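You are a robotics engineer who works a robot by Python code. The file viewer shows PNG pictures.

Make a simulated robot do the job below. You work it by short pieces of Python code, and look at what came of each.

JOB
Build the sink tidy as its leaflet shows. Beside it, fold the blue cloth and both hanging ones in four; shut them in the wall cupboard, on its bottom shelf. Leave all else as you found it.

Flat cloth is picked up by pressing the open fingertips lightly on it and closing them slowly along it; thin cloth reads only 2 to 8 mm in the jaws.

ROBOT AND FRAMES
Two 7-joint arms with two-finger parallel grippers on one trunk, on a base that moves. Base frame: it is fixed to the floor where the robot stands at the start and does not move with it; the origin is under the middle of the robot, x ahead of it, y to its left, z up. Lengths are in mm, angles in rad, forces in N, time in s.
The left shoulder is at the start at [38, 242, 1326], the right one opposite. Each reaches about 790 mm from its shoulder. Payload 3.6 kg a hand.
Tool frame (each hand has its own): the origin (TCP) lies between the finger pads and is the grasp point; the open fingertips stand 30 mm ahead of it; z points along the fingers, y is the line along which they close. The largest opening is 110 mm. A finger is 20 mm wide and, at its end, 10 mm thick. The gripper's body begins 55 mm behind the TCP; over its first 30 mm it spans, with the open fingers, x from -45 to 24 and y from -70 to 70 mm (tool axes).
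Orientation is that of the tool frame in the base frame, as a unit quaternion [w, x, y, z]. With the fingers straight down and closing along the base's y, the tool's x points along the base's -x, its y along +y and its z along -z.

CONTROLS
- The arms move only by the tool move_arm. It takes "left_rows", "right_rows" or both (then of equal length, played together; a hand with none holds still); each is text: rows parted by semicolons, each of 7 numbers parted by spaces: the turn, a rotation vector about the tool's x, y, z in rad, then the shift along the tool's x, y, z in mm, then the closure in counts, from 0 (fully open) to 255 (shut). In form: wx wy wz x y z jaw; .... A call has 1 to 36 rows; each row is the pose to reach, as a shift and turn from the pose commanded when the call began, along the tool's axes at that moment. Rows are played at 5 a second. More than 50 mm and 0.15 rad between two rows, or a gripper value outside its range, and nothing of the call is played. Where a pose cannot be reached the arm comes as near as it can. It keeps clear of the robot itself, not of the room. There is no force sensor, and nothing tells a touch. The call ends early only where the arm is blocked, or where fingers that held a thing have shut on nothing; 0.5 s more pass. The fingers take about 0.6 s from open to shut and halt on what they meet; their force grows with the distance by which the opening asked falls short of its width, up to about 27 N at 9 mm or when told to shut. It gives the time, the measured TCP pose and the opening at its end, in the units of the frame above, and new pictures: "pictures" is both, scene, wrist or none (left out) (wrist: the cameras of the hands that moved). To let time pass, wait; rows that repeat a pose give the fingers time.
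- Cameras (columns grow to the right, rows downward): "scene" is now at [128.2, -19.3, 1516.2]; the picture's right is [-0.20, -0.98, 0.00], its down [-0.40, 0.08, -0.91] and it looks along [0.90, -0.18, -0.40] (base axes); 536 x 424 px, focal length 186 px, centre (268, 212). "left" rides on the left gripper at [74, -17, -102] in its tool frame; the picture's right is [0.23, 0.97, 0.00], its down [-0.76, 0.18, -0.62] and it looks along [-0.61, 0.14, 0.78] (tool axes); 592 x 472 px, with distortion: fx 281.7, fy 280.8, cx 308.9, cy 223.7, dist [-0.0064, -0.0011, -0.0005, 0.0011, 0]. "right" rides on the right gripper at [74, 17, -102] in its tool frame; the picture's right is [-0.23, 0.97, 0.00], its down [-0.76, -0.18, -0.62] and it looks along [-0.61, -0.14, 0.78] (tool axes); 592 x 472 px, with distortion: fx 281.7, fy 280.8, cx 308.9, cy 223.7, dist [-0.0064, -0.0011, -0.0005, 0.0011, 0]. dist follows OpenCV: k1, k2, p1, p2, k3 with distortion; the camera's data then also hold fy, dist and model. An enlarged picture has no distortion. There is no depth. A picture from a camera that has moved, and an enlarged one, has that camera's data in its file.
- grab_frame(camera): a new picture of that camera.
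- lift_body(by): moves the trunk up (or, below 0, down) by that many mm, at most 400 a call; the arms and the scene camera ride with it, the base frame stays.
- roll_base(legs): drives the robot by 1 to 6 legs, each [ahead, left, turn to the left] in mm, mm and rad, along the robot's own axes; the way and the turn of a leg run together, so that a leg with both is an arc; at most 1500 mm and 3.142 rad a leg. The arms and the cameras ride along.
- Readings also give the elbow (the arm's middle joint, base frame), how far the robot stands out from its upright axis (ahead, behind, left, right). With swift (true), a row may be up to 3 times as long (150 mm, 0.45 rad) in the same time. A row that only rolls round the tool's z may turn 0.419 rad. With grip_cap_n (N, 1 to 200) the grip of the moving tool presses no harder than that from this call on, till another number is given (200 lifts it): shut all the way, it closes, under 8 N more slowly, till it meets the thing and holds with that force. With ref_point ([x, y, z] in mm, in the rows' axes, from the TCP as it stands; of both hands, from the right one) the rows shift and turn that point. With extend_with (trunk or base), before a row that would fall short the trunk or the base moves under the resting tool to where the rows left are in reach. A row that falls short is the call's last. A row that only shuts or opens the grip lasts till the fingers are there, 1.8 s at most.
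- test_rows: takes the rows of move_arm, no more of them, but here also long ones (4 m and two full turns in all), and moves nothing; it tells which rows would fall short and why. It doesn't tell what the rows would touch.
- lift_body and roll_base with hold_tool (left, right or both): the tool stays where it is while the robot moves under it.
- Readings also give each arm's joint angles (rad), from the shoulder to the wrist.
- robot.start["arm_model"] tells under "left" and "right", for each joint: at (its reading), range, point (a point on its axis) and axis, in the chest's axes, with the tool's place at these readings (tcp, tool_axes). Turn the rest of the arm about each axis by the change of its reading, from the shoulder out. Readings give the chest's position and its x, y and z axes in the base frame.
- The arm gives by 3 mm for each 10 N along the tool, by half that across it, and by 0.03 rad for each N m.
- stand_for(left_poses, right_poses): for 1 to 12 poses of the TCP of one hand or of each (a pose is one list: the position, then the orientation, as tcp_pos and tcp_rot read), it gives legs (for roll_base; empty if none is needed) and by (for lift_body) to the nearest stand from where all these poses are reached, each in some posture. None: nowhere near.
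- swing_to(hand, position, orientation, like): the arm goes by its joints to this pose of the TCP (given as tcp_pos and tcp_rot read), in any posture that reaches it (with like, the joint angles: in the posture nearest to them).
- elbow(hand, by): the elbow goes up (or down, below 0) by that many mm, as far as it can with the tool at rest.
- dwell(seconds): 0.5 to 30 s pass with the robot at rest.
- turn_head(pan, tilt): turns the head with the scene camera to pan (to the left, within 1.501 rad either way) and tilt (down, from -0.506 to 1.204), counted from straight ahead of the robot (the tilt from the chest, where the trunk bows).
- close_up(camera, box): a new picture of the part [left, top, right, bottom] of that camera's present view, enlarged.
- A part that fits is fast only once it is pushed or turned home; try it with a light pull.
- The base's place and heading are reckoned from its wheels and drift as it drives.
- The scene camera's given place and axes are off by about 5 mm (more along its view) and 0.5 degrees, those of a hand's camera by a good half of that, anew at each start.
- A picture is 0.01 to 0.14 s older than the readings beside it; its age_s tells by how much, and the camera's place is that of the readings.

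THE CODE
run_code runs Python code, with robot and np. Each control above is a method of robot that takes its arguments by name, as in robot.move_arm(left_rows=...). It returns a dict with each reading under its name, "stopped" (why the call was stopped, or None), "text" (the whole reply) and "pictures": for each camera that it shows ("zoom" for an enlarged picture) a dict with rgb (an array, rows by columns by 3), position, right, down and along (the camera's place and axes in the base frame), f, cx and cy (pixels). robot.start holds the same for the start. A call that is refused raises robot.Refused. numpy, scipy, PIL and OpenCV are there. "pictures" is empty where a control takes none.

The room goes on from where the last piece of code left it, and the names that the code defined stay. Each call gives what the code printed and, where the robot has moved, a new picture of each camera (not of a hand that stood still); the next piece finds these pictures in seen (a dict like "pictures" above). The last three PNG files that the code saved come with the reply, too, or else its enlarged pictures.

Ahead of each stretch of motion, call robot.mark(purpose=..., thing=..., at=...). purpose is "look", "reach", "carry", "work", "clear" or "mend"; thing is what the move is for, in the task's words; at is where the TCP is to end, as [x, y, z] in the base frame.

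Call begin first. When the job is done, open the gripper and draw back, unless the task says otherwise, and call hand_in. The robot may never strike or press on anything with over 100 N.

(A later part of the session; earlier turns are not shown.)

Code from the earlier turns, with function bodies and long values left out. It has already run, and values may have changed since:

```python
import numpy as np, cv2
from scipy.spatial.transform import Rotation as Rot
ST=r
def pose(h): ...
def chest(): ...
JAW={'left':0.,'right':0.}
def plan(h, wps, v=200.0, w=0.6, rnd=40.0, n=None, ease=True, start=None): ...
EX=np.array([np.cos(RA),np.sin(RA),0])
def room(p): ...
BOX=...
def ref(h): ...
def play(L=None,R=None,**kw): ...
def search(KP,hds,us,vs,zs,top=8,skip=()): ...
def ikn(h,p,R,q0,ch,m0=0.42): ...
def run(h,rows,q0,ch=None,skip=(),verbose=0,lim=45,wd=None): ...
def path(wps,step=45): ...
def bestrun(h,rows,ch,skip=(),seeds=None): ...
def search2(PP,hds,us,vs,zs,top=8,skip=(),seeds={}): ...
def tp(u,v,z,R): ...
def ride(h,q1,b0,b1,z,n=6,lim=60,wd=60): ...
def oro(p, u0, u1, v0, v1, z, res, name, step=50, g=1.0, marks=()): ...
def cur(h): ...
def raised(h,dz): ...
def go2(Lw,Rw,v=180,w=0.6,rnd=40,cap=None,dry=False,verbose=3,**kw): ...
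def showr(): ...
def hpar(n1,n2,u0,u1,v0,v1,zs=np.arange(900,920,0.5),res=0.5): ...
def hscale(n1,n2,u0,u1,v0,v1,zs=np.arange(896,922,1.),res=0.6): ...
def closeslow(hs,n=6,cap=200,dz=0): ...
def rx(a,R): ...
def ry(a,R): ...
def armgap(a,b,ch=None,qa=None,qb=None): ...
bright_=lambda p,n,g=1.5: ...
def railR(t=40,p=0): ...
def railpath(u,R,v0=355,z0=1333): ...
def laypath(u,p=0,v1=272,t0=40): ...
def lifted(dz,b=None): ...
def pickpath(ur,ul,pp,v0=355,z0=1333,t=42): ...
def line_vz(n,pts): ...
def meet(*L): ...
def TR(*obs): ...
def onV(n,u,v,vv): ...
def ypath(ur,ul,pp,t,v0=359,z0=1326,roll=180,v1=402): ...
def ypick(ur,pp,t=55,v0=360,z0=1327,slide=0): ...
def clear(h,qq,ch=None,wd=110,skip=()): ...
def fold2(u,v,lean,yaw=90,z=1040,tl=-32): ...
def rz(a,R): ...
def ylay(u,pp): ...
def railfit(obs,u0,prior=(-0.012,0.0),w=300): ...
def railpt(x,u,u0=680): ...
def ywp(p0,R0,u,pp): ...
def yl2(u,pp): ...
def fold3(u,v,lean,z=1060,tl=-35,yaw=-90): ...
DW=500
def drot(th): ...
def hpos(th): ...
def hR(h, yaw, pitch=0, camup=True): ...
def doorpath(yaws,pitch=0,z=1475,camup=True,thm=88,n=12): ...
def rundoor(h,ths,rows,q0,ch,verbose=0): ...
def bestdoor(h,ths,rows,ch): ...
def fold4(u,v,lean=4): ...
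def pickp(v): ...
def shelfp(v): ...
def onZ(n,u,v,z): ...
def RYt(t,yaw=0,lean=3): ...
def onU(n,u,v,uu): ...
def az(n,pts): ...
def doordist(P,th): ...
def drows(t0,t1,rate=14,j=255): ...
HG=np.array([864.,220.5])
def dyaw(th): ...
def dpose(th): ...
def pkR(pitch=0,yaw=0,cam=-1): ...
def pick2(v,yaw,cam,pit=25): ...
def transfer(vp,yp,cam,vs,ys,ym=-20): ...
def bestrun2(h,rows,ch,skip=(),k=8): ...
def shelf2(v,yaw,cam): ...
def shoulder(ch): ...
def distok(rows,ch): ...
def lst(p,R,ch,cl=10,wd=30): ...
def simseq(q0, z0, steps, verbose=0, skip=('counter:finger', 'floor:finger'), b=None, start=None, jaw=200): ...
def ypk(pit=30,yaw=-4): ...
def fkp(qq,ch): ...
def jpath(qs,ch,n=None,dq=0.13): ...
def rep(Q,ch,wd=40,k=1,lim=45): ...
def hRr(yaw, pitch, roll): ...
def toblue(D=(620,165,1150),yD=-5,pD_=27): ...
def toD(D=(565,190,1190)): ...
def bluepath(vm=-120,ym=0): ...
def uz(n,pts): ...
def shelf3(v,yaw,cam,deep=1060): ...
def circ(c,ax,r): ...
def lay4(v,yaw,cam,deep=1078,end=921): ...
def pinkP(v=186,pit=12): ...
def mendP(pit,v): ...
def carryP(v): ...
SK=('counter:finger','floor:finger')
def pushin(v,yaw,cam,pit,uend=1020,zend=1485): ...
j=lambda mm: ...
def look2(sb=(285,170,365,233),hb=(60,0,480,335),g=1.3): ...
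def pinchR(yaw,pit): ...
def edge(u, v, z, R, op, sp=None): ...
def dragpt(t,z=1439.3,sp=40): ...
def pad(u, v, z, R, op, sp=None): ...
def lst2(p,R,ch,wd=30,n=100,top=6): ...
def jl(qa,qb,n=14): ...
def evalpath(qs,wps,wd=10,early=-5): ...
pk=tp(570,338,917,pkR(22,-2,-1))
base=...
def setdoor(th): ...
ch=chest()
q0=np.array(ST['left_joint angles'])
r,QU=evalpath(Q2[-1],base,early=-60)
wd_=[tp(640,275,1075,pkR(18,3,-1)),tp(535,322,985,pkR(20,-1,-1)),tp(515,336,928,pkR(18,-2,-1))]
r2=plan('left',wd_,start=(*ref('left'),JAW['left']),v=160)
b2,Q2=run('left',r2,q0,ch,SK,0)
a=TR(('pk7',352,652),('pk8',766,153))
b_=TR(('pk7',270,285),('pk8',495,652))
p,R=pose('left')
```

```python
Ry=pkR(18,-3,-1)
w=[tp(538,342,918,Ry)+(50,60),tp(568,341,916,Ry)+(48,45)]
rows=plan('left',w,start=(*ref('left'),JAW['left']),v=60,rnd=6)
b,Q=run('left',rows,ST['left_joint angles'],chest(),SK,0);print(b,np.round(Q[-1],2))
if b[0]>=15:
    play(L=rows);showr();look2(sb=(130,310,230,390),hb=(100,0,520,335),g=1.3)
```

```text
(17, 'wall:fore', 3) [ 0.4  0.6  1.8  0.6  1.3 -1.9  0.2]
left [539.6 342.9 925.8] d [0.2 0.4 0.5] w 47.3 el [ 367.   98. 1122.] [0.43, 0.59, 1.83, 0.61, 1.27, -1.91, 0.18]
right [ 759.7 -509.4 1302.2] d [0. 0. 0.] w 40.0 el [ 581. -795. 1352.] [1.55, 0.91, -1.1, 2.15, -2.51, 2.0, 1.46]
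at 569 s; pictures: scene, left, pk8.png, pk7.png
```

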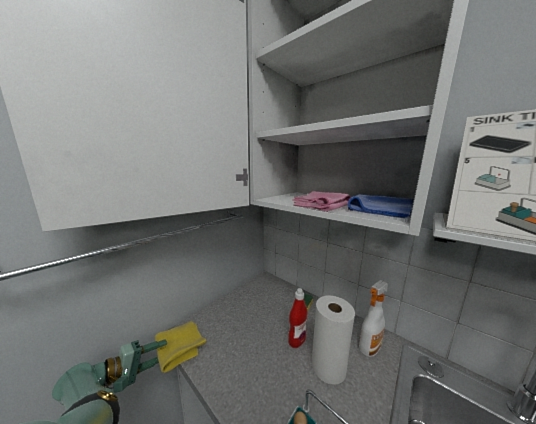

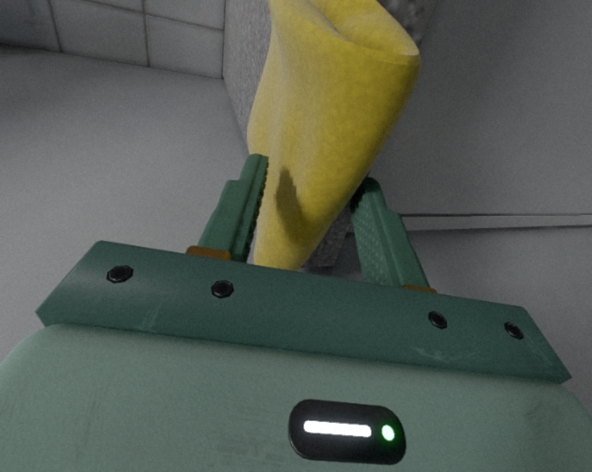

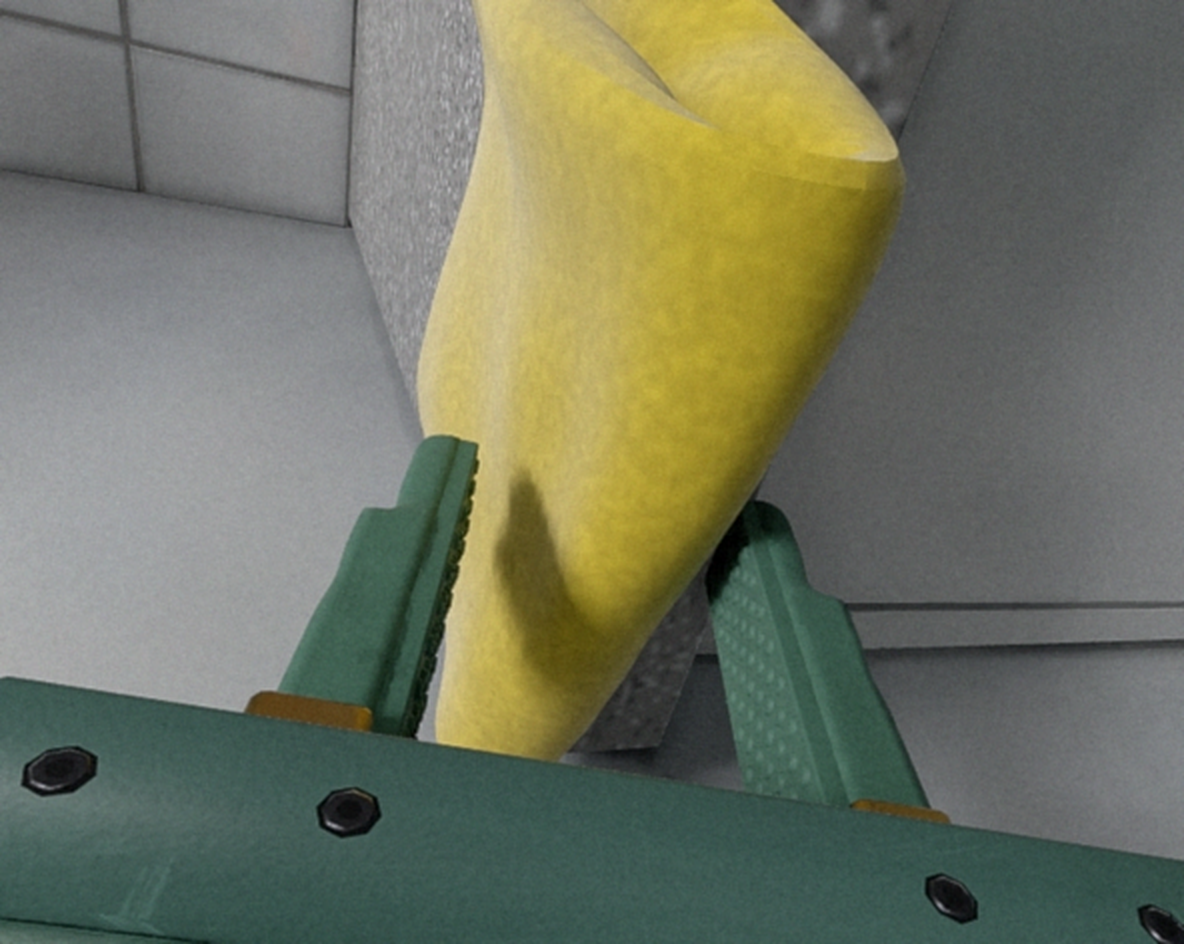

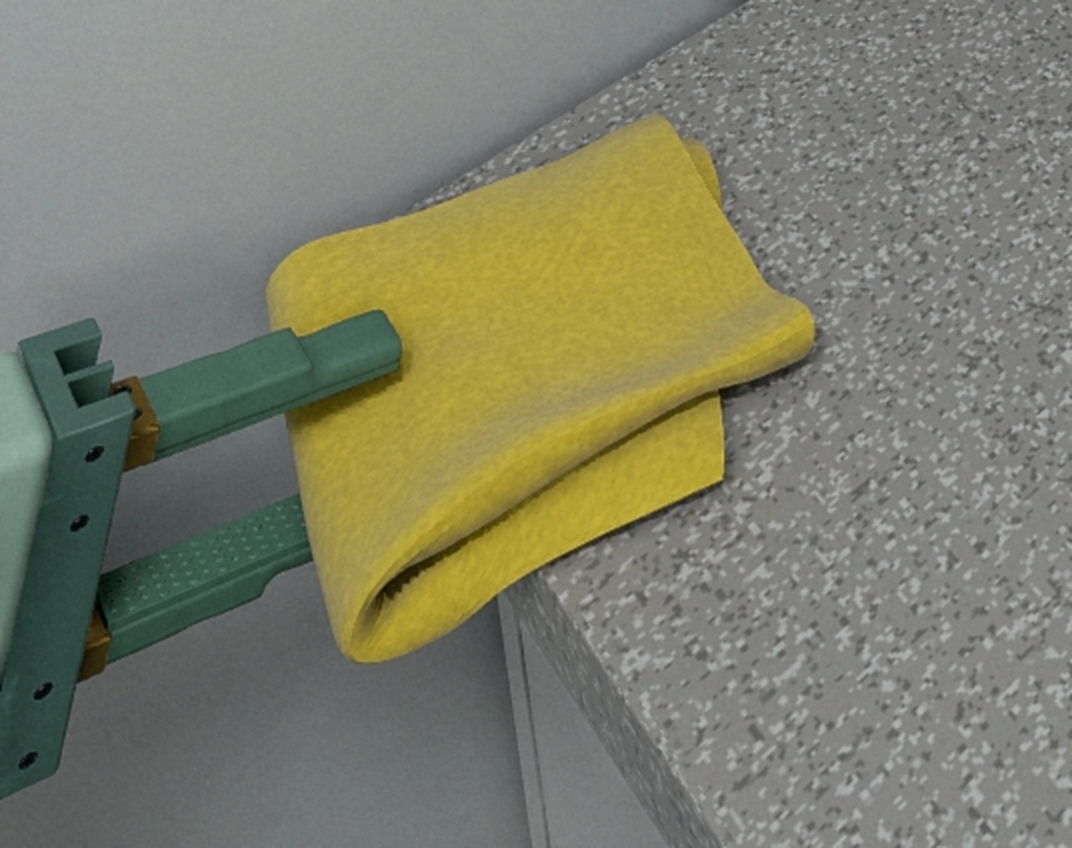

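```python
closeslow(['left'],2);showr()
wc=[tp(600,330,962,pkR(18,0,-1))+(0,80),tp(680,280,1075,pkR(15,5,-1))+(0,110),tp(770,175,1250,pkR(10,9,-1))+(0,140),tp(795,115,1400,pkR(9,9,-1))+(0,140),tp(800,112,1502,pkR(12,9,-1))+(0,120)]
rows=plan('left',wc,start=(*ref('left'),JAW['left']),v=130,rnd=30)
b,Q=run('left',rows,ST['left_joint angles'],chest(),SK,4);print(b)
wi=[tp(885,116,1503,pkR(19,8,-1))+(0,70),tp(1006,121,1488,pkR(24,8,-1))+(0,60)]
r2=plan('left',wi,start=rows[-1],v=70);print(run('left',r2,Q[-1],chest(),SK,0)[0])
if b[0]>=15 and 4<ST['left_gripper_width']<14:
    robot.mark(purpose='carry',thing='yellow cloth',at=[float(x) for x in wi[-1][0]])
    play(L=rows);showr();look2(sb=(230,150,360,253),hb=(170,0,590,335),g=1.3)
```

```text
left [539.1 343.1 926.9] d [-0.3  0.6  1.6] w 10.6 el [ 367.   98. 1122.] [0.42, 0.59, 1.83, 0.61, 1.28, -1.92, 0.18]
right [ 759.5 -509.9 1302.1] d [0. 0. 0.] w 40.0 el [ 581. -795. 1352.] [1.55, 0.91, -1.1, 2.15, -2.51, 2.0, 1.46]
l 0 [542. 342. 928.] el [ 371.   94. 1120.] [0.44, 0.57, 1.82, 0.65, 1.28, -1.93, 0.2] {'wall': (20, 'fore')}
l 4 [576. 327. 977.] el [ 429.   49. 1111.] [0.6, 0.38, 1.76, 1.09, 1.3, -2.08, 0.47] {'wall': (44, 'fore')}
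l 8 [ 622.  297. 1042.] el [ 484.    2. 1121.] [0.75, 0.2, 1.68, 1.44, 1.3, -2.14, 0.68] {}
l 12 [ 668.  258. 1115.] el [ 528.  -46. 1144.] [0.88, 0.03, 1.57, 1.72, 1.23, -2.14, 0.83] {}
l 16 [ 712.  205. 1200.] el [ 509.  -83. 1118.] [0.74, -0.08, 1.16, 1.96, 1.17, -1.89, 1.12] {}
l 20 [ 747.  156. 1290.] el [ 499.  -62. 1112.] [0.67, 0.02, 0.77, 2.09, 1.02, -1.77, 1.5] {}
l 24 [ 763.  117. 1391.] el [ 553.  -58. 1171.] [0.92, 0.03, 0.59, 2.12, 0.92, -2.01, 1.76] {}
l 28 [ 770.  108. 1485.] el [ 595.  -47. 1262.] [1.24, 0.06, 0.49, 1.97, 0.91, -2.28, 1.95] {}
l 30 [ 771.  107. 1508.] el [ 601.  -45. 1286.] [1.32, 0.06, 0.48, 1.91, 0.9, -2.33, 1.99] {}
(20, 'wall:fore', 0)
(23, 'floor:body', 16)
left [ 771.5  107.2 1508.7] d [ 0.4 -0.3  0.5] w 9.9 el [ 613. -104. 1325.] [1.46, -0.15, 0.68, 1.92, 0.64, -2.3, 1.69]
right [ 759.9 -509.6 1302. ] d [0. 0. 0.] w 40.0 el [ 581. -795. 1352.] [1.55, 0.91, -1.1, 2.15, -2.51, 2.0, 1.46]
at 577 s; pictures: scene, left, pk8.png, pk7.png
```

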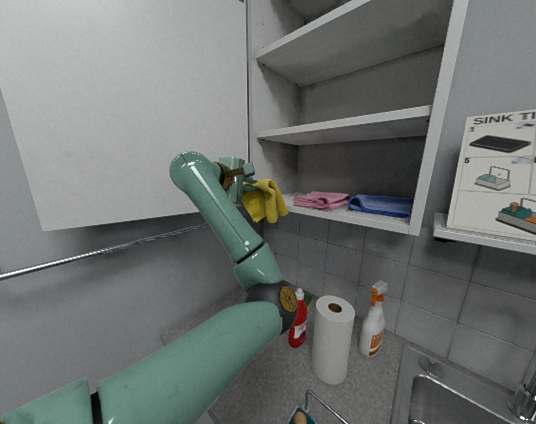

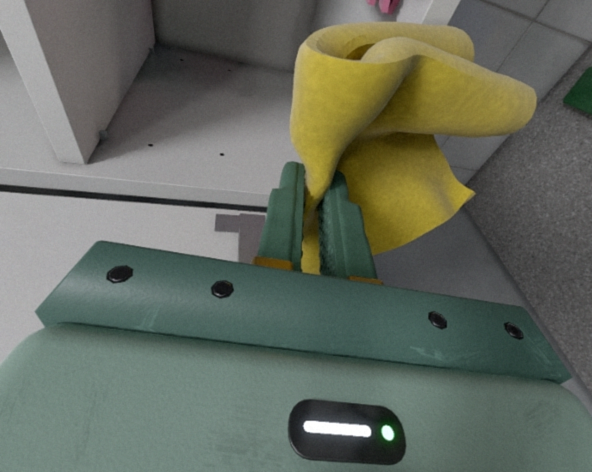

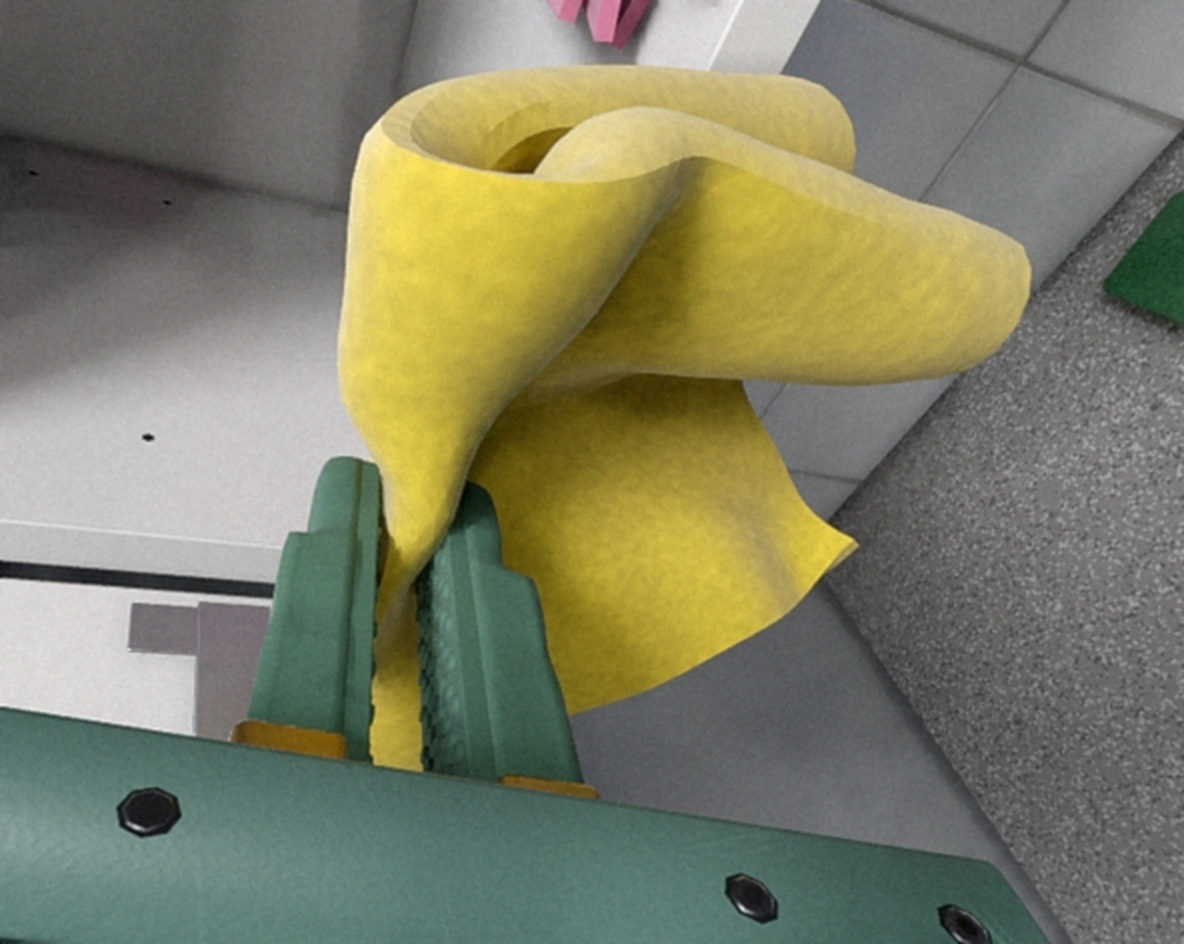

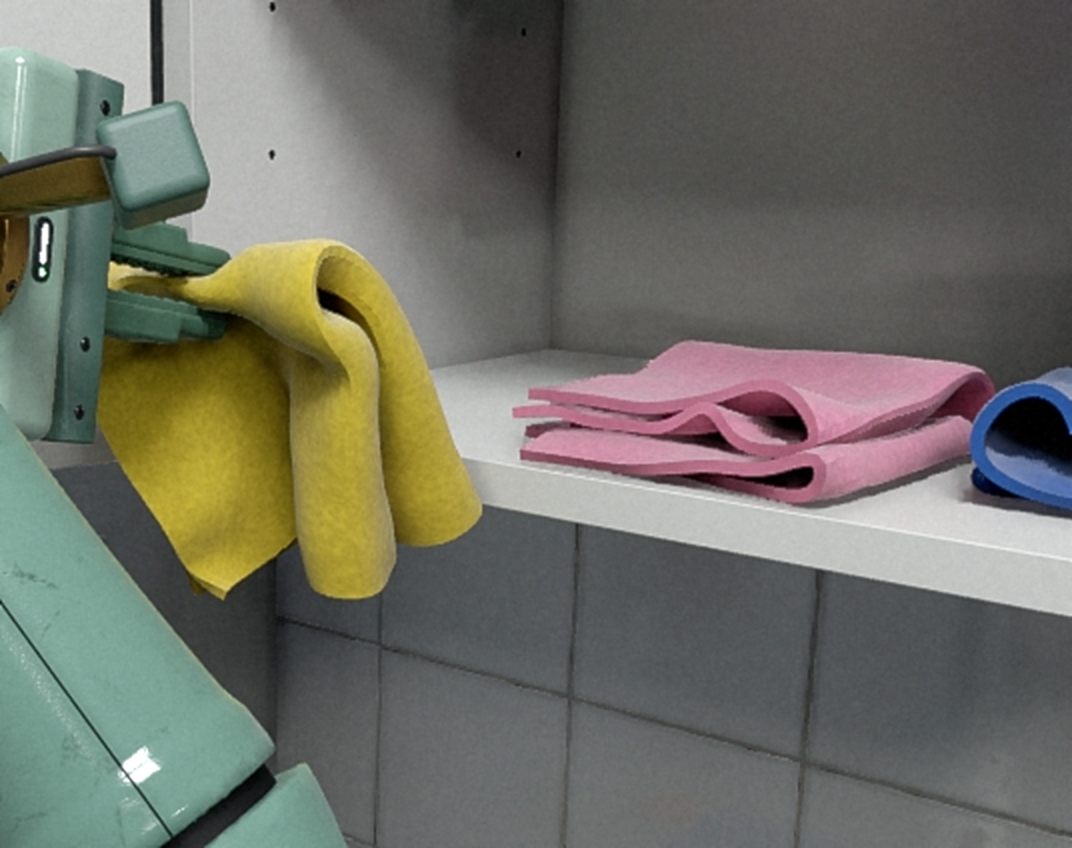

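```python
print('spineR',TR(('pk7',322,262),('pk8',405,140)),'outer tube',TR(('pk7',478,505),('pk8',835,95)),'inner tube',TR(('pk7',385,585),('pk8',1025,255)),'corner',TR(('pk7',224,598),('pk8',856,545)))
print('pink corners',TR(('pk7',521,456),('pk8',620,45)),TR(('pk7',514,412),('pk8',600,40)),TR(('pk7',529,394),('pk8',568,20)))
print('side wall',onU('pk7',272,155,915),onU('pk7',272,155,925),onZ('pk7',552,349,1436),onZ('pk7',435,369,1436))
wi=[tp(885,119,1503,pkR(19,7,-1))+(0,70),tp(1004,124,1489,pkR(24,6,-1))+(0,60)]
r2=plan('left',wi,start=(*ref('left'),JAW['left']),v=70);b,Q=run('left',r2,ST['left_joint angles'],chest(),SK,4);print(b)
```

```text
spineR (array([ 785.4,   46.2, 1519.2]), array([3.3, 3.3])) outer tube (array([ 860.4,   36.5, 1420.7]), array([3.2, 3.2])) inner tube (array([ 814.9,   44.8, 1398.9]), array([2.7, 2.7])) corner (array([ 808.2,  113.4, 1382.9]), array([0.9, 0.9]))
pink corners (array([ 920.3,   50.7, 1434.3]), array([4.7, 4.7])) (array([ 903.9,   47.1, 1451.5]), array([0.5, 0.5])) (array([ 912.8,   46.3, 1457.5]), array([0.3, 0.3]))
side wall [ 915.   185.7 1547.9] [ 925.   194.6 1547.7] [1171.8  194.4 1436. ] [1059.1  197.5 1436. ]
l 0 [ 774.  108. 1508.] el [ 612.  -90. 1315.] [1.42, -0.1, 0.62, 1.9, 0.7, -2.3, 1.76] {}
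l 4 [ 824.  112. 1511.] el [ 606.  -47. 1311.] [1.4, 0.06, 0.47, 1.67, 0.73, -2.16, 1.86] {}
l 8 [ 874.  116. 1511.] el [ 604.  -28. 1330.] [1.46, 0.12, 0.39, 1.4, 0.66, -1.97, 1.82] {}
l 12 [ 920.  118. 1507.] el [ 601.  -15. 1352.] [1.53, 0.17, 0.31, 1.13, 0.6, -1.75, 1.77] {'sideL': (43, 'body'), 'door0': (44, 'body')}
l 16 [ 966.  121. 1502.] el [ 594.   -4. 1396.] [1.67, 0.22, 0.21, 0.75, 0.52, -1.48, 1.69] {'floor': (24, 'body'), 'sideL': (39, 'body')}
l 18 [ 977.  121. 1501.] el [ 590.   -1. 1414.] [1.73, 0.23, 0.18, 0.61, 0.5, -1.39, 1.65] {'floor': (24, 'body'), 'sideL': (38, 'body'), 'reach': (41, '')}
(24, 'floor:body', 16)
at 577 s; pictures: none, as the robot has not moved
```

```python
wi=[tp(822,125,1503,pkR(14,8,-1))+(0,60),tp(885,126,1503,pkR(19,6,-1))+(0,70),tp(1003,126,1489,pkR(24,5,-1))+(0,60)]
r2=plan('left',wi,start=(*ref('left'),JAW['left']),v=70,rnd=10);b,Q=run('left',r2,ST['left_joint angles'],chest(),SK,0);print(b,Q[-1])
if b[0]>=15:
    play(L=r2);showr();look2(sb=(250,165,340,236),hb=(170,0,590,335),g=1.6)
```

```text
(24, 'floor:body', 16) [ 1.7  0.2  0.2  0.6  0.5 -1.4  1.6]
left [ 976.2  123.3 1501.3] d [ 0.5 -0.4  0.1] w 9.9 el [ 590.   -9. 1419.] [1.75, 0.19, 0.35, 0.59, 0.37, -1.39, 1.57]
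right [ 760.  -509.7 1302. ] d [0. 0. 0.] w 40.0 el [ 582. -796. 1351.] [1.56, 0.91, -1.1, 2.15, -2.51, 2.0, 1.46]
at 581 s; pictures: scene, left, pk8.png, pk7.png
```

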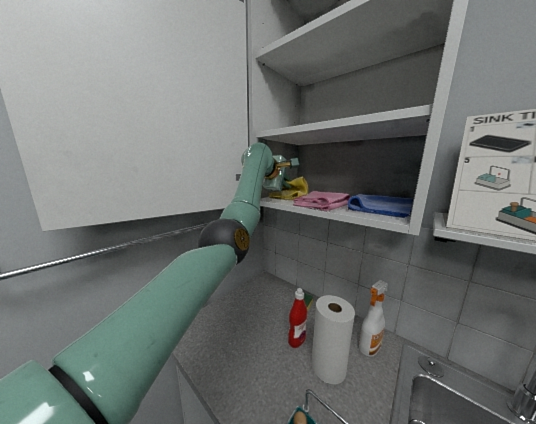

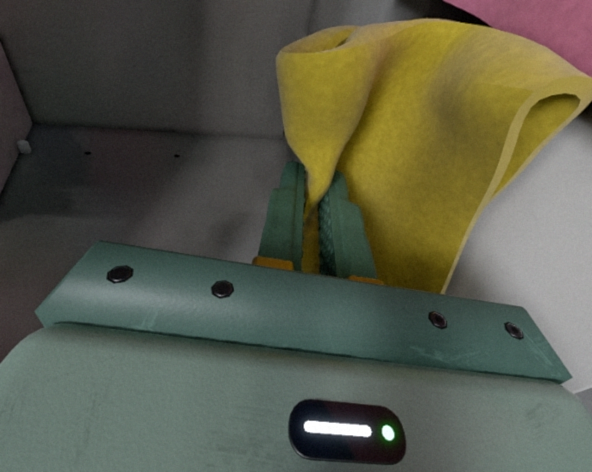

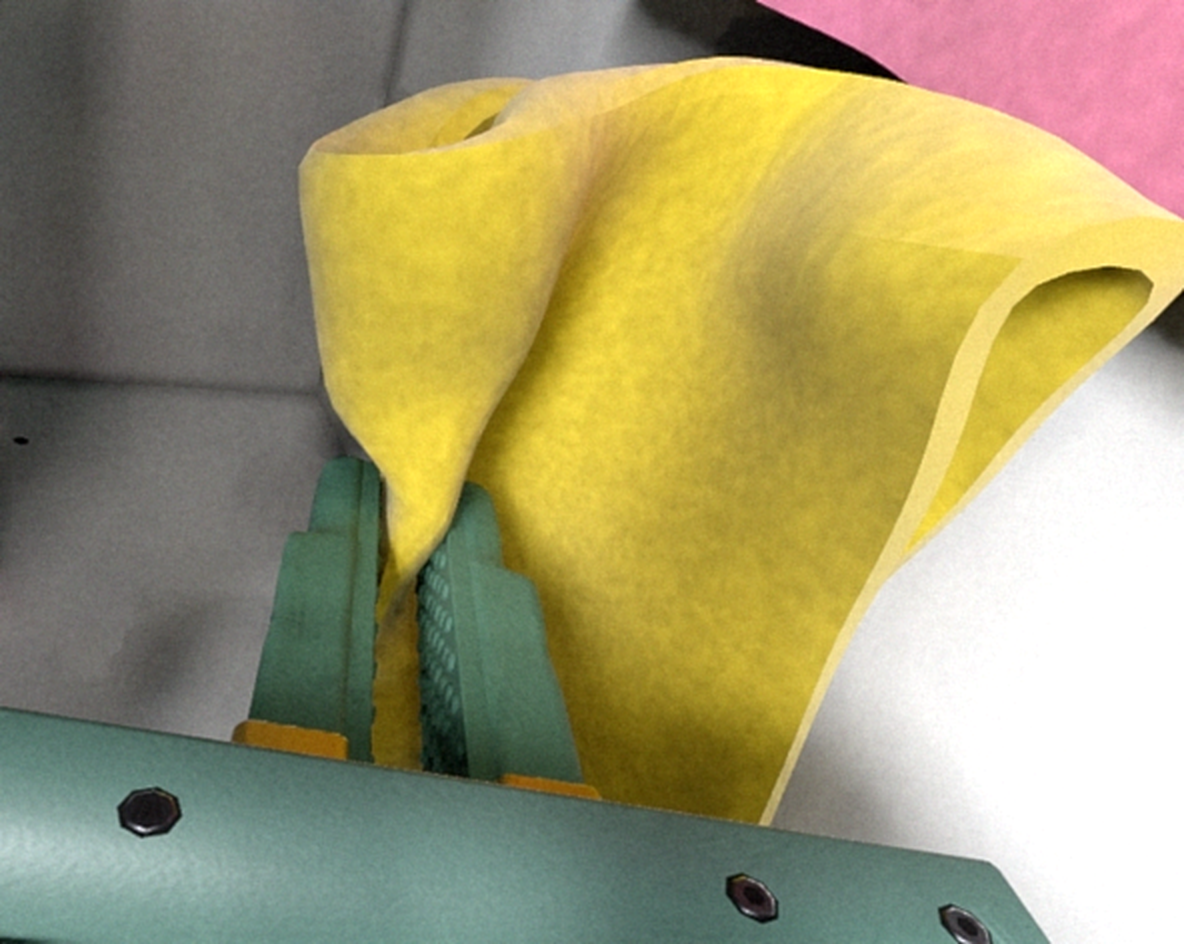

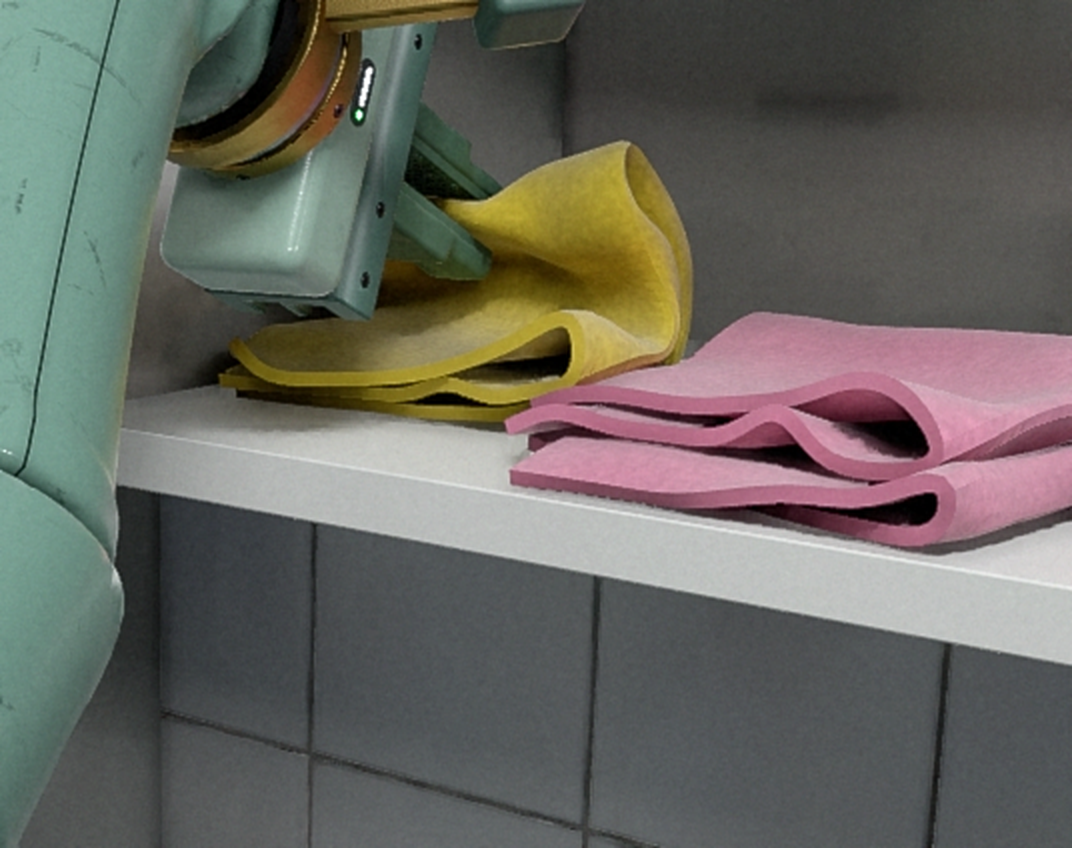

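```python
Rr=pkR(24,5,-1)
wr=[tp(1003,126,1492,Rr)+(27,40),tp(973,124,1501,Rr)+(27,45),tp(870,112,1505,Rr)+(27,80)]
rows=plan('left',wr,start=(*ref('left'),JAW['left']),v=60)
b,Q=run('left',rows,ST['left_joint angles'],chest(),SK,0);print(b)
if b[0]>=15:
    robot.mark(purpose='clear',thing='yellow cloth',at=[float(x) for x in wr[-1][0]])
    play(L=rows);showr();look2(sb=(250,165,340,236),hb=(170,0,590,335),g=1.6)
```

```text
(25, 'floor:body', 0)
left [ 842.4  109.1 1517.6] d [-0.4 -0.5  0.4] w 26.8 el [ 612.  -71. 1363.] [1.57, -0.03, 0.6, 1.47, 0.55, -2.21, 1.74]
right [ 760.  -509.6 1302.1] d [0. 0. 0.] w 40.0 el [ 581. -796. 1352.] [1.55, 0.91, -1.1, 2.15, -2.51, 2.0, 1.46]
at 584 s; pictures: scene, left, pk8.png, pk7.png
```

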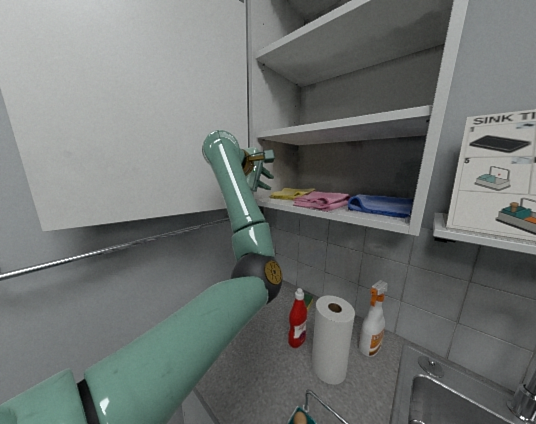

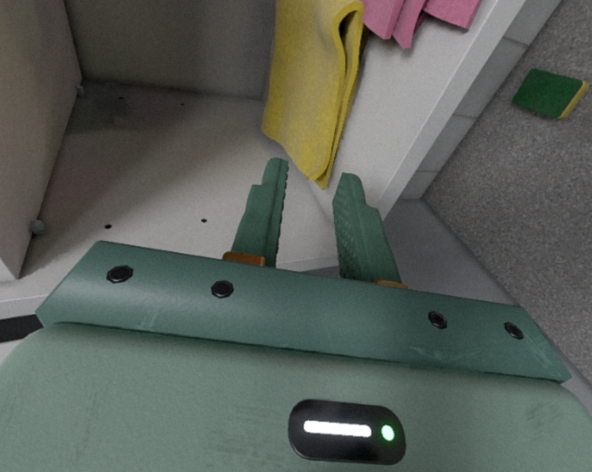

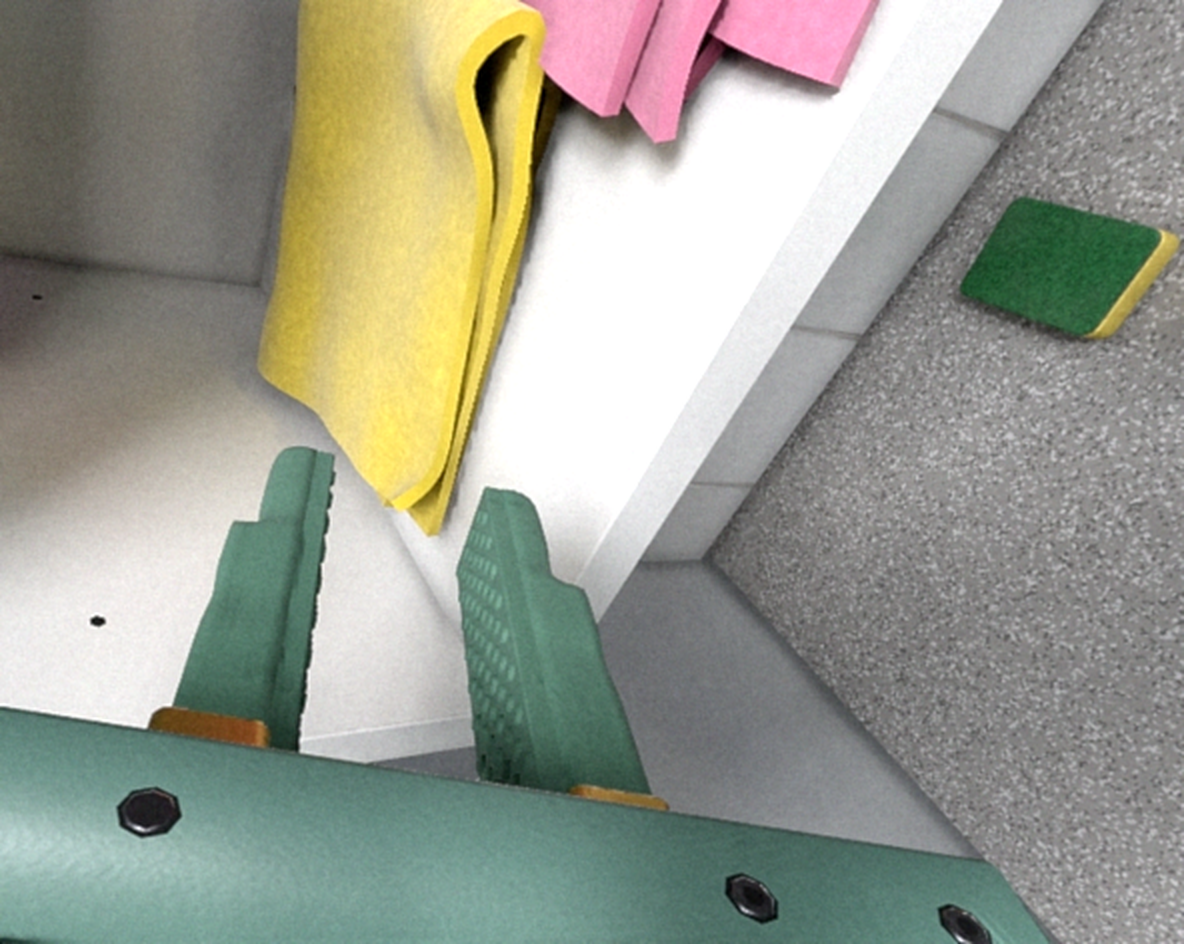

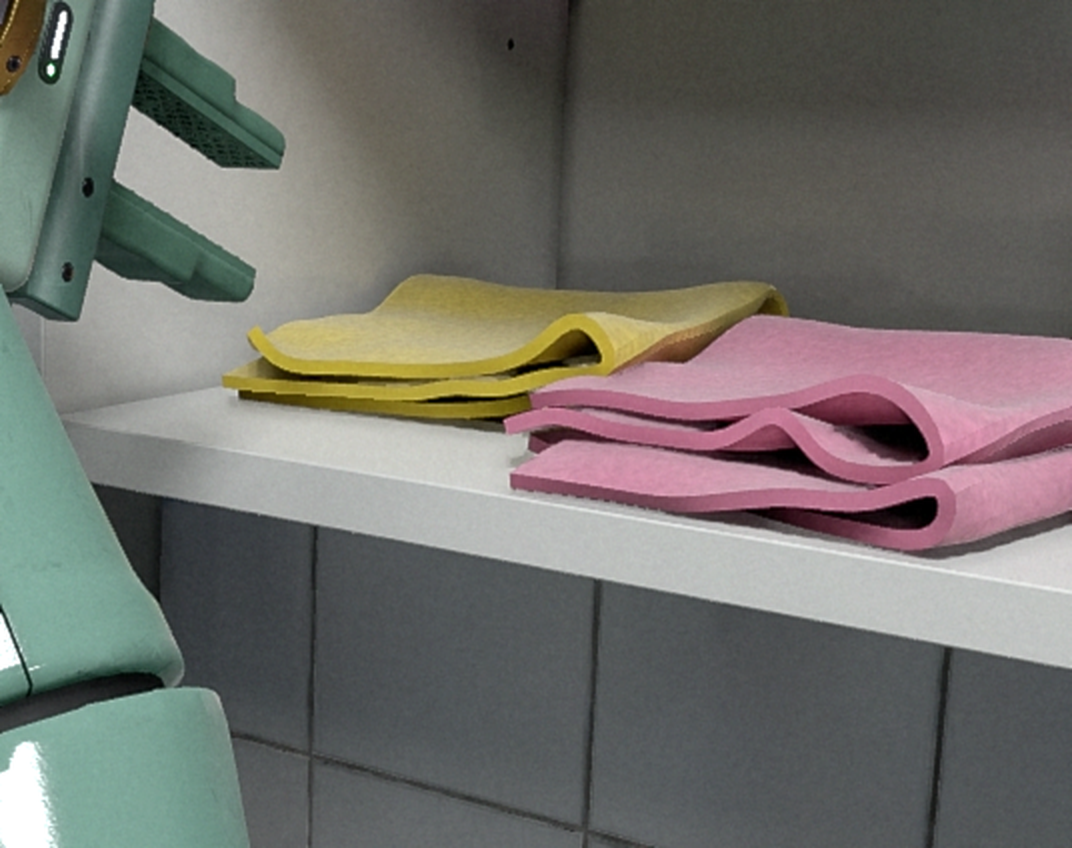

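```python
print('pink 3rd',TR(('pk7',512,487),('pk8',838,88)),'shelf edge',onZ('pk8',878,88,1436),onZ('pk7',600,512,1436),'pink tube',onZ('pk7',910,549,1436))
print('yellow top',TR(('pk7',252,331),('pk8',392,503)),'2nd',TR(('pk7',224,381),('pk8',432,533)),'under',onZ('pk7',240,398,1436),'tube',TR(('pk7',590,318),('pk8',525,15)))
FP=np.array([[sx*10,sy*(10 if z>3 else 16),z] for sx in(1,-1) for sy in(1,-1) for z in np.arange(30,-26,-1.5)])
def doorpush(th,r,zt,R,gap=0):
    Rd=drot(th);n=Rd@np.array([-1.,0]);t=Rd@np.array([0,-1.])   # outward normal, along door
    P=room(R.apply(FP-[0,0,30]));P=P[P[:,2]+zt>=1415]
    off=-(P[:,:2]@n).min()+1+gap
    c=HG+t*r+n*off
    return tp(c[0],c[1],zt,R)
ch=chest();q0=np.array(ST['left_joint angles'])
def doorplan(r,pit,y0,y1,zt=1442,th0=109):
    R0=pkR(pit,y0,-1);s=doorpush(th0,r,zt,R0);e=room(s[0]+30*R0.apply([0,0,1]))
    app=[tp(800,115,1440,pkR(5,8,-1))+(10,),tp(715,175,1375,pkR(pit*0.55,y0,-1))+(0,),tp(e[0]+5,e[1]-45,1385,R0)+(0,),tp(e[0],e[1],1392,R0)+(0,70),s+(0,70)]
    ra=plan('left',app,start=(*ref('left'),JAW['left']),v=130,w=0.6,rnd=20)
    ths,_=drows(th0,0,rate=14)
    rd=[doorpush(t,r,zt,pkR(pit,y1+(y0-y1)*t/th0,-1))+(255,) for t in ths]
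    return ra,ths,rd
BD={k:BOX[k] for k in BOX}
def simdoor(ra,ths,rd,verbose=0):
    BOX.clear();BOX.update(BD)
    b,Q=run('left',ra,q0,ch,SK,3*verbose)
    for k in [k for k in BOX if k.startswith('door') or k=='dh']: BOX.pop(k)
    b2,Q2=rundoor('left',np.minimum(ths,105),rd,Q[-1],ch,verbose)
    BOX.clear();BOX.update(BD)
    return b,b2,np.round(Q[-1],2).tolist(),np.round(Q2[-1],2).tolist(),np.abs(np.diff(Q+Q2,axis=0)).max().round(2)
for r in(220,260):
  for pit in(-58,-68):
    for y0,y1 in((10,0),(25,5)):
        print(r,pit,y0,y1,simdoor(*doorplan(r,pit,y0,y1)))
```

```text
pink 3rd (array([ 884.1,   31. , 1437.4]), array([0.2, 0.2])) shelf edge [ 877.8   29.1 1436. ] [ 878.2    1.1 1436. ] pink tube [ 892.5  -74.3 1436. ]
yellow top (array([ 943.3,  165.3, 1460.1]), array([2.4, 2.4])) 2nd (array([ 941.6,  176.1, 1442.8]), array([1.8, 1.8])) under [ 949.6  178.3 1436. ] tube (array([ 927.4,   36.4, 1476.8]), array([0.8, 0.8]))
220 -58 10 0 ((-11, 'rail:body', 21), (-9, 'rail:body', 0), [0.74, 0.34, 1.04, 1.47, 2.3, -1.12, 0.28], [0.67, -0.09, 0.3, 1.6, 2.49, -0.6, -0.57], np.float64(0.23))
220 -58 25 5 ((-14, 'rail:body', 23), (-12, 'rail:body', 0), [0.01, 1.03, 0.34, 1.55, 0.88, 0.9, 1.14], [0.68, 0.49, -0.36, 1.62, 0.86, 0.69, 0.78], np.float64(0.55))
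220 -68 10 0 ((-11, 'rail:body', 22), (-9, 'rail:body', 0), [0.97, 0.25, 1.24, 1.34, 2.34, -1.45, 0.26], [0.8, -0.22, 0.51, 1.41, 2.58, -1.0, -0.56], np.float64(0.27))
220 -68 25 5 ((-17, 'rail:body', 22), (-15, 'rail:body', 0), [0.21, 0.99, 0.19, 1.39, 0.65, 1.13, 1.17], [0.76, 0.45, -0.41, 1.42, 0.54, 0.97, 0.92], np.float64(0.67))
260 -58 10 0 ((-20, 'rail:body', 21), (-20, 'rail:body', 0), [0.68, 0.39, 1.1, 1.51, 2.33, -1.14, 0.36], [0.64, -0.15, 0.24, 1.64, 2.5, -0.55, -0.67], np.float64(0.21))
260 -58 25 5 ((-20, 'rail:body', 24), (-20, 'rail:body', 0), [-0.22, 1.05, 0.53, 1.59, 0.89, 0.94, 1.18], [0.69, 0.42, -0.4, 1.65, 0.9, 0.69, 0.64], np.float64(0.64))
260 -68 10 0 ((-22, 'rail:body', 24), (-22, 'rail:body', 0), [0.95, 0.29, 1.3, 1.39, 2.34, -1.49, 0.38], [0.76, -0.28, 0.44, 1.45, 2.6, -0.95, -0.66], np.float64(0.25))
260 -68 25 5 ((-22, 'rail:body', 24), (-22, 'rail:body', 0), [0.02, 1.0, 0.37, 1.45, 0.66, 1.13, 1.22], [0.75, 0.36, -0.41, 1.46, 0.53, 0.93, 0.85], np.float64(0.58))
at 584 s; pictures: none, as the robot has not moved
```

```python
def doorplan(r0,r1,pit,y0,y1,zt=1442,th0=110,pit1=None):
    pit1=pit if pit1 is None else pit1
    R0=pkR(pit,y0,-1);s=doorpush(th0,r0,zt,R0);e=room(s[0]+30*R0.apply([0,0,1]))
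    app=[tp(800,115,1440,pkR(5,8,-1))+(10,),tp(745,165,1375,pkR(pit*0.55,y0,-1))+(0,),tp(e[0]+3,e[1]-45,1385,R0)+(0,),tp(e[0],e[1],1392,R0)+(0,70),s+(0,70)]
    ra=plan('left',app,start=(*ref('left'),JAW['left']),v=130,w=0.6,rnd=20)
    ths,_=drows(th0,0,rate=14)
    rd=[doorpush(t,r1+(r0-r1)*min(1,t/95),zt,pkR(pit1+(pit-pit1)*t/th0,y1+(y0-y1)*t/th0,-1))+(255,) for t in ths]
    return ra,ths,rd
for r0 in(130,160):
  for pit in(-58,-65):
    for y0,y1 in((0,0),(8,0),(15,0)):
        print(r0,pit,y0,y1,simdoor(*doorplan(r0,260,pit,y0,y1)))
```

```text
130 -58 0 0 ((8, 'door2:finger', 20), (13, 'door:body', 0), [0.96, 0.27, 1.04, 1.24, 2.24, -1.34, 0.3], [0.64, -0.14, 0.23, 1.64, 2.52, -0.54, -0.69], np.float64(0.19))
130 -58 8 0 ((9, 'door2:finger', 20), (13, 'door:body', 0), [0.87, 0.29, 0.93, 1.29, 2.31, -1.12, 0.07], [0.64, -0.15, 0.23, 1.64, 2.51, -0.55, -0.68], np.float64(0.27))
130 -58 15 0 ((9, 'door2:finger', 21), (13, 'door:body', 0), [0.83, 0.28, 0.87, 1.32, 2.35, -0.98, -0.12], [0.64, -0.15, 0.24, 1.64, 2.51, -0.55, -0.68], np.float64(0.38))
130 -65 0 0 ((6, 'door2:finger', 21), (11, 'floor:finger', 41), [1.02, 0.26, 1.09, 1.13, 2.36, -1.45, 0.21], [0.72, -0.24, 0.36, 1.51, 2.59, -0.83, -0.68], np.float64(0.21))
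130 -65 8 0 ((7, 'door2:finger', 22), (11, 'floor:finger', 41), [1.0, 0.23, 1.07, 1.17, 2.36, -1.35, 0.04], [0.72, -0.24, 0.36, 1.51, 2.59, -0.83, -0.68], np.float64(0.27))
130 -65 15 0 ((7, 'door2:finger', 22), (11, 'floor:finger', 41), [0.99, 0.21, 1.06, 1.2, 2.35, -1.27, -0.11], [0.72, -0.24, 0.37, 1.51, 2.58, -0.83, -0.68], np.float64(0.4))
160 -58 0 0 ((9, 'rail:body', 19), (10, 'rail:body', 0), [0.91, 0.3, 1.06, 1.3, 2.26, -1.34, 0.37], [0.64, -0.14, 0.23, 1.64, 2.52, -0.55, -0.69], np.float64(0.2))
160 -58 8 0 ((6, 'rail:body', 20), (8, 'rail:body', 0), [0.82, 0.31, 0.95, 1.35, 2.32, -1.11, 0.14], [0.64, -0.15, 0.23, 1.64, 2.51, -0.55, -0.68], np.float64(0.26))
160 -58 15 0 ((4, 'rail:body', 21), (6, 'rail:body', 0), [0.77, 0.31, 0.89, 1.39, 2.36, -0.97, -0.04], [0.64, -0.15, 0.24, 1.64, 2.51, -0.55, -0.68], np.float64(0.38))
160 -65 0 0 ((10, 'rail:body', 20), (11, 'floor:finger', 41), [0.99, 0.27, 1.13, 1.2, 2.35, -1.46, 0.3], [0.72, -0.24, 0.36, 1.51, 2.59, -0.83, -0.68], np.float64(0.21))
160 -65 8 0 ((6, 'rail:body', 22), (8, 'rail:body', 0), [0.97, 0.25, 1.1, 1.24, 2.34, -1.35, 0.13], [0.72, -0.24, 0.36, 1.51, 2.59, -0.83, -0.68], np.float64(0.26))
160 -65 15 0 ((3, 'rail:body', 22), (5, 'rail:body', 0), [0.94, 0.23, 1.07, 1.27, 2.36, -1.25, -0.04], [0.72, -0.24, 0.36, 1.51, 2.59, -0.82, -0.69], np.float64(0.4))
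at 584 s; pictures: none, as the robot has not moved
```

```python
def Rl(pit,yaw,lean): return Rot.from_rotvec(-np.radians(lean)*EX)*pkR(pit,yaw,-1)
print(room(Rl(-65,0,15).apply([0,0,1])))
def doorplan(r0,r1,pit,lean,pit1,y0=0,y1=0,zt=1443,th0=110):
    R0=Rl(pit,y0,lean);s=doorpush(th0,r0,zt,R0);e=room(s[0]+30*R0.apply([0,0,1]))
    app=[tp(800,115,1440,pkR(5,8,-1))+(10,),tp(745,165,1370,Rl(pit*0.55,y0,lean/2))+(0,),tp(e[0]+3,e[1]-50,1382,R0)+(0,),tp(e[0],e[1]-3,1390,R0)+(0,70),s+(0,60)]
    ra=plan('left',app,start=(*ref('left'),JAW['left']),v=130,w=0.6,rnd=15)
    ths,_=drows(th0,0,rate=14)
    rd=[doorpush(t,r1+(r0-r1)*min(1,t/95),zt,Rl(pit1+(pit-pit1)*t/th0,y1+(y0-y1)*t/th0,lean*max(0,(t-30)/(th0-30))))+(255,) for t in ths]
    return ra,ths,rd
for r0 in(160,190):
  for pit,lean in((-62,12),(-66,18)):
    for y0,y1 in((0,0),(-8,-5),(-8,10)):
        print(r0,pit,lean,y0,y1,simdoor(*doorplan(r0,260,pit,lean,-52,y0,y1)))
```

```text
[0.4 0.2 0.9]
160 -62 12 0 0 ((9, 'door3:finger', 23), (13, 'floor:finger', 41), [0.87, 0.21, 1.01, 1.4, 2.24, -1.04, 0.32], [0.6, -0.03, 0.11, 1.74, 2.46, -0.29, -0.67], np.float64(0.22))
160 -62 12 -8 -5 ((9, 'door3:finger', 24), (14, 'floor:finger', 41), [0.93, 0.21, 1.08, 1.36, 2.23, -1.22, 0.51], [0.6, 0.01, 0.11, 1.73, 2.4, -0.34, -0.49], np.float64(0.19))
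160 -62 12 -8 10 ((9, 'door3:finger', 24), (15, 'floor:finger', 41), [0.93, 0.21, 1.08, 1.36, 2.23, -1.22, 0.51], [0.6, -0.16, 0.16, 1.75, 2.48, -0.27, -0.95], np.float64(0.19))
160 -66 18 0 0 ((11, 'door3:finger', 24), (13, 'floor:finger', 41), [0.85, 0.18, 0.95, 1.43, 2.34, -0.87, 0.19], [0.6, -0.03, 0.11, 1.74, 2.47, -0.29, -0.68], np.float64(0.22))
160 -66 18 -8 -5 ((11, 'door3:finger', 25), (14, 'floor:finger', 41), [0.88, 0.18, 1.0, 1.39, 2.34, -1.0, 0.37], [0.6, 0.01, 0.11, 1.73, 2.4, -0.34, -0.49], np.float64(0.2))
160 -66 18 -8 10 ((11, 'door3:finger', 25), (15, 'floor:finger', 41), [0.88, 0.18, 1.0, 1.39, 2.34, -1.0, 0.37], [0.6, -0.16, 0.16, 1.75, 2.49, -0.27, -0.95], np.float64(0.2))
190 -62 12 0 0 ((9, 'rail:body', 19), (13, 'floor:finger', 41), [0.83, 0.23, 1.04, 1.46, 2.23, -1.05, 0.41], [0.6, -0.03, 0.11, 1.74, 2.46, -0.29, -0.67], np.float64(0.22))
190 -62 12 -8 -5 ((0, 'rail:body', 20), (12, 'rail:body', 0), [0.91, 0.22, 1.13, 1.41, 2.22, -1.25, 0.6], [0.6, 0.01, 0.11, 1.73, 2.41, -0.34, -0.5], np.float64(0.19))
190 -62 12 -8 10 ((0, 'rail:body', 20), (12, 'rail:body', 0), [0.91, 0.22, 1.13, 1.41, 2.22, -1.25, 0.6], [0.6, -0.16, 0.16, 1.75, 2.48, -0.27, -0.94], np.float64(0.19))
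190 -66 18 0 0 ((13, 'door3:finger', 23), (13, 'floor:finger', 41), [0.8, 0.2, 0.97, 1.49, 2.32, -0.86, 0.28], [0.6, -0.03, 0.11, 1.74, 2.45, -0.29, -0.67], np.float64(0.22))
190 -66 18 -8 -5 ((7, 'rail:body', 21), (14, 'floor:finger', 41), [0.85, 0.19, 1.04, 1.45, 2.3, -1.01, 0.47], [0.6, 0.02, 0.11, 1.73, 2.42, -0.33, -0.5], np.float64(0.2))
190 -66 18 -8 10 ((7, 'rail:body', 21), (15, 'rail:body', 0), [0.85, 0.19, 1.04, 1.45, 2.3, -1.01, 0.47], [0.6, -0.16, 0.16, 1.75, 2.49, -0.27, -0.95], np.float64(0.2))
at 584 s; pictures: none, as the robot has not moved
```

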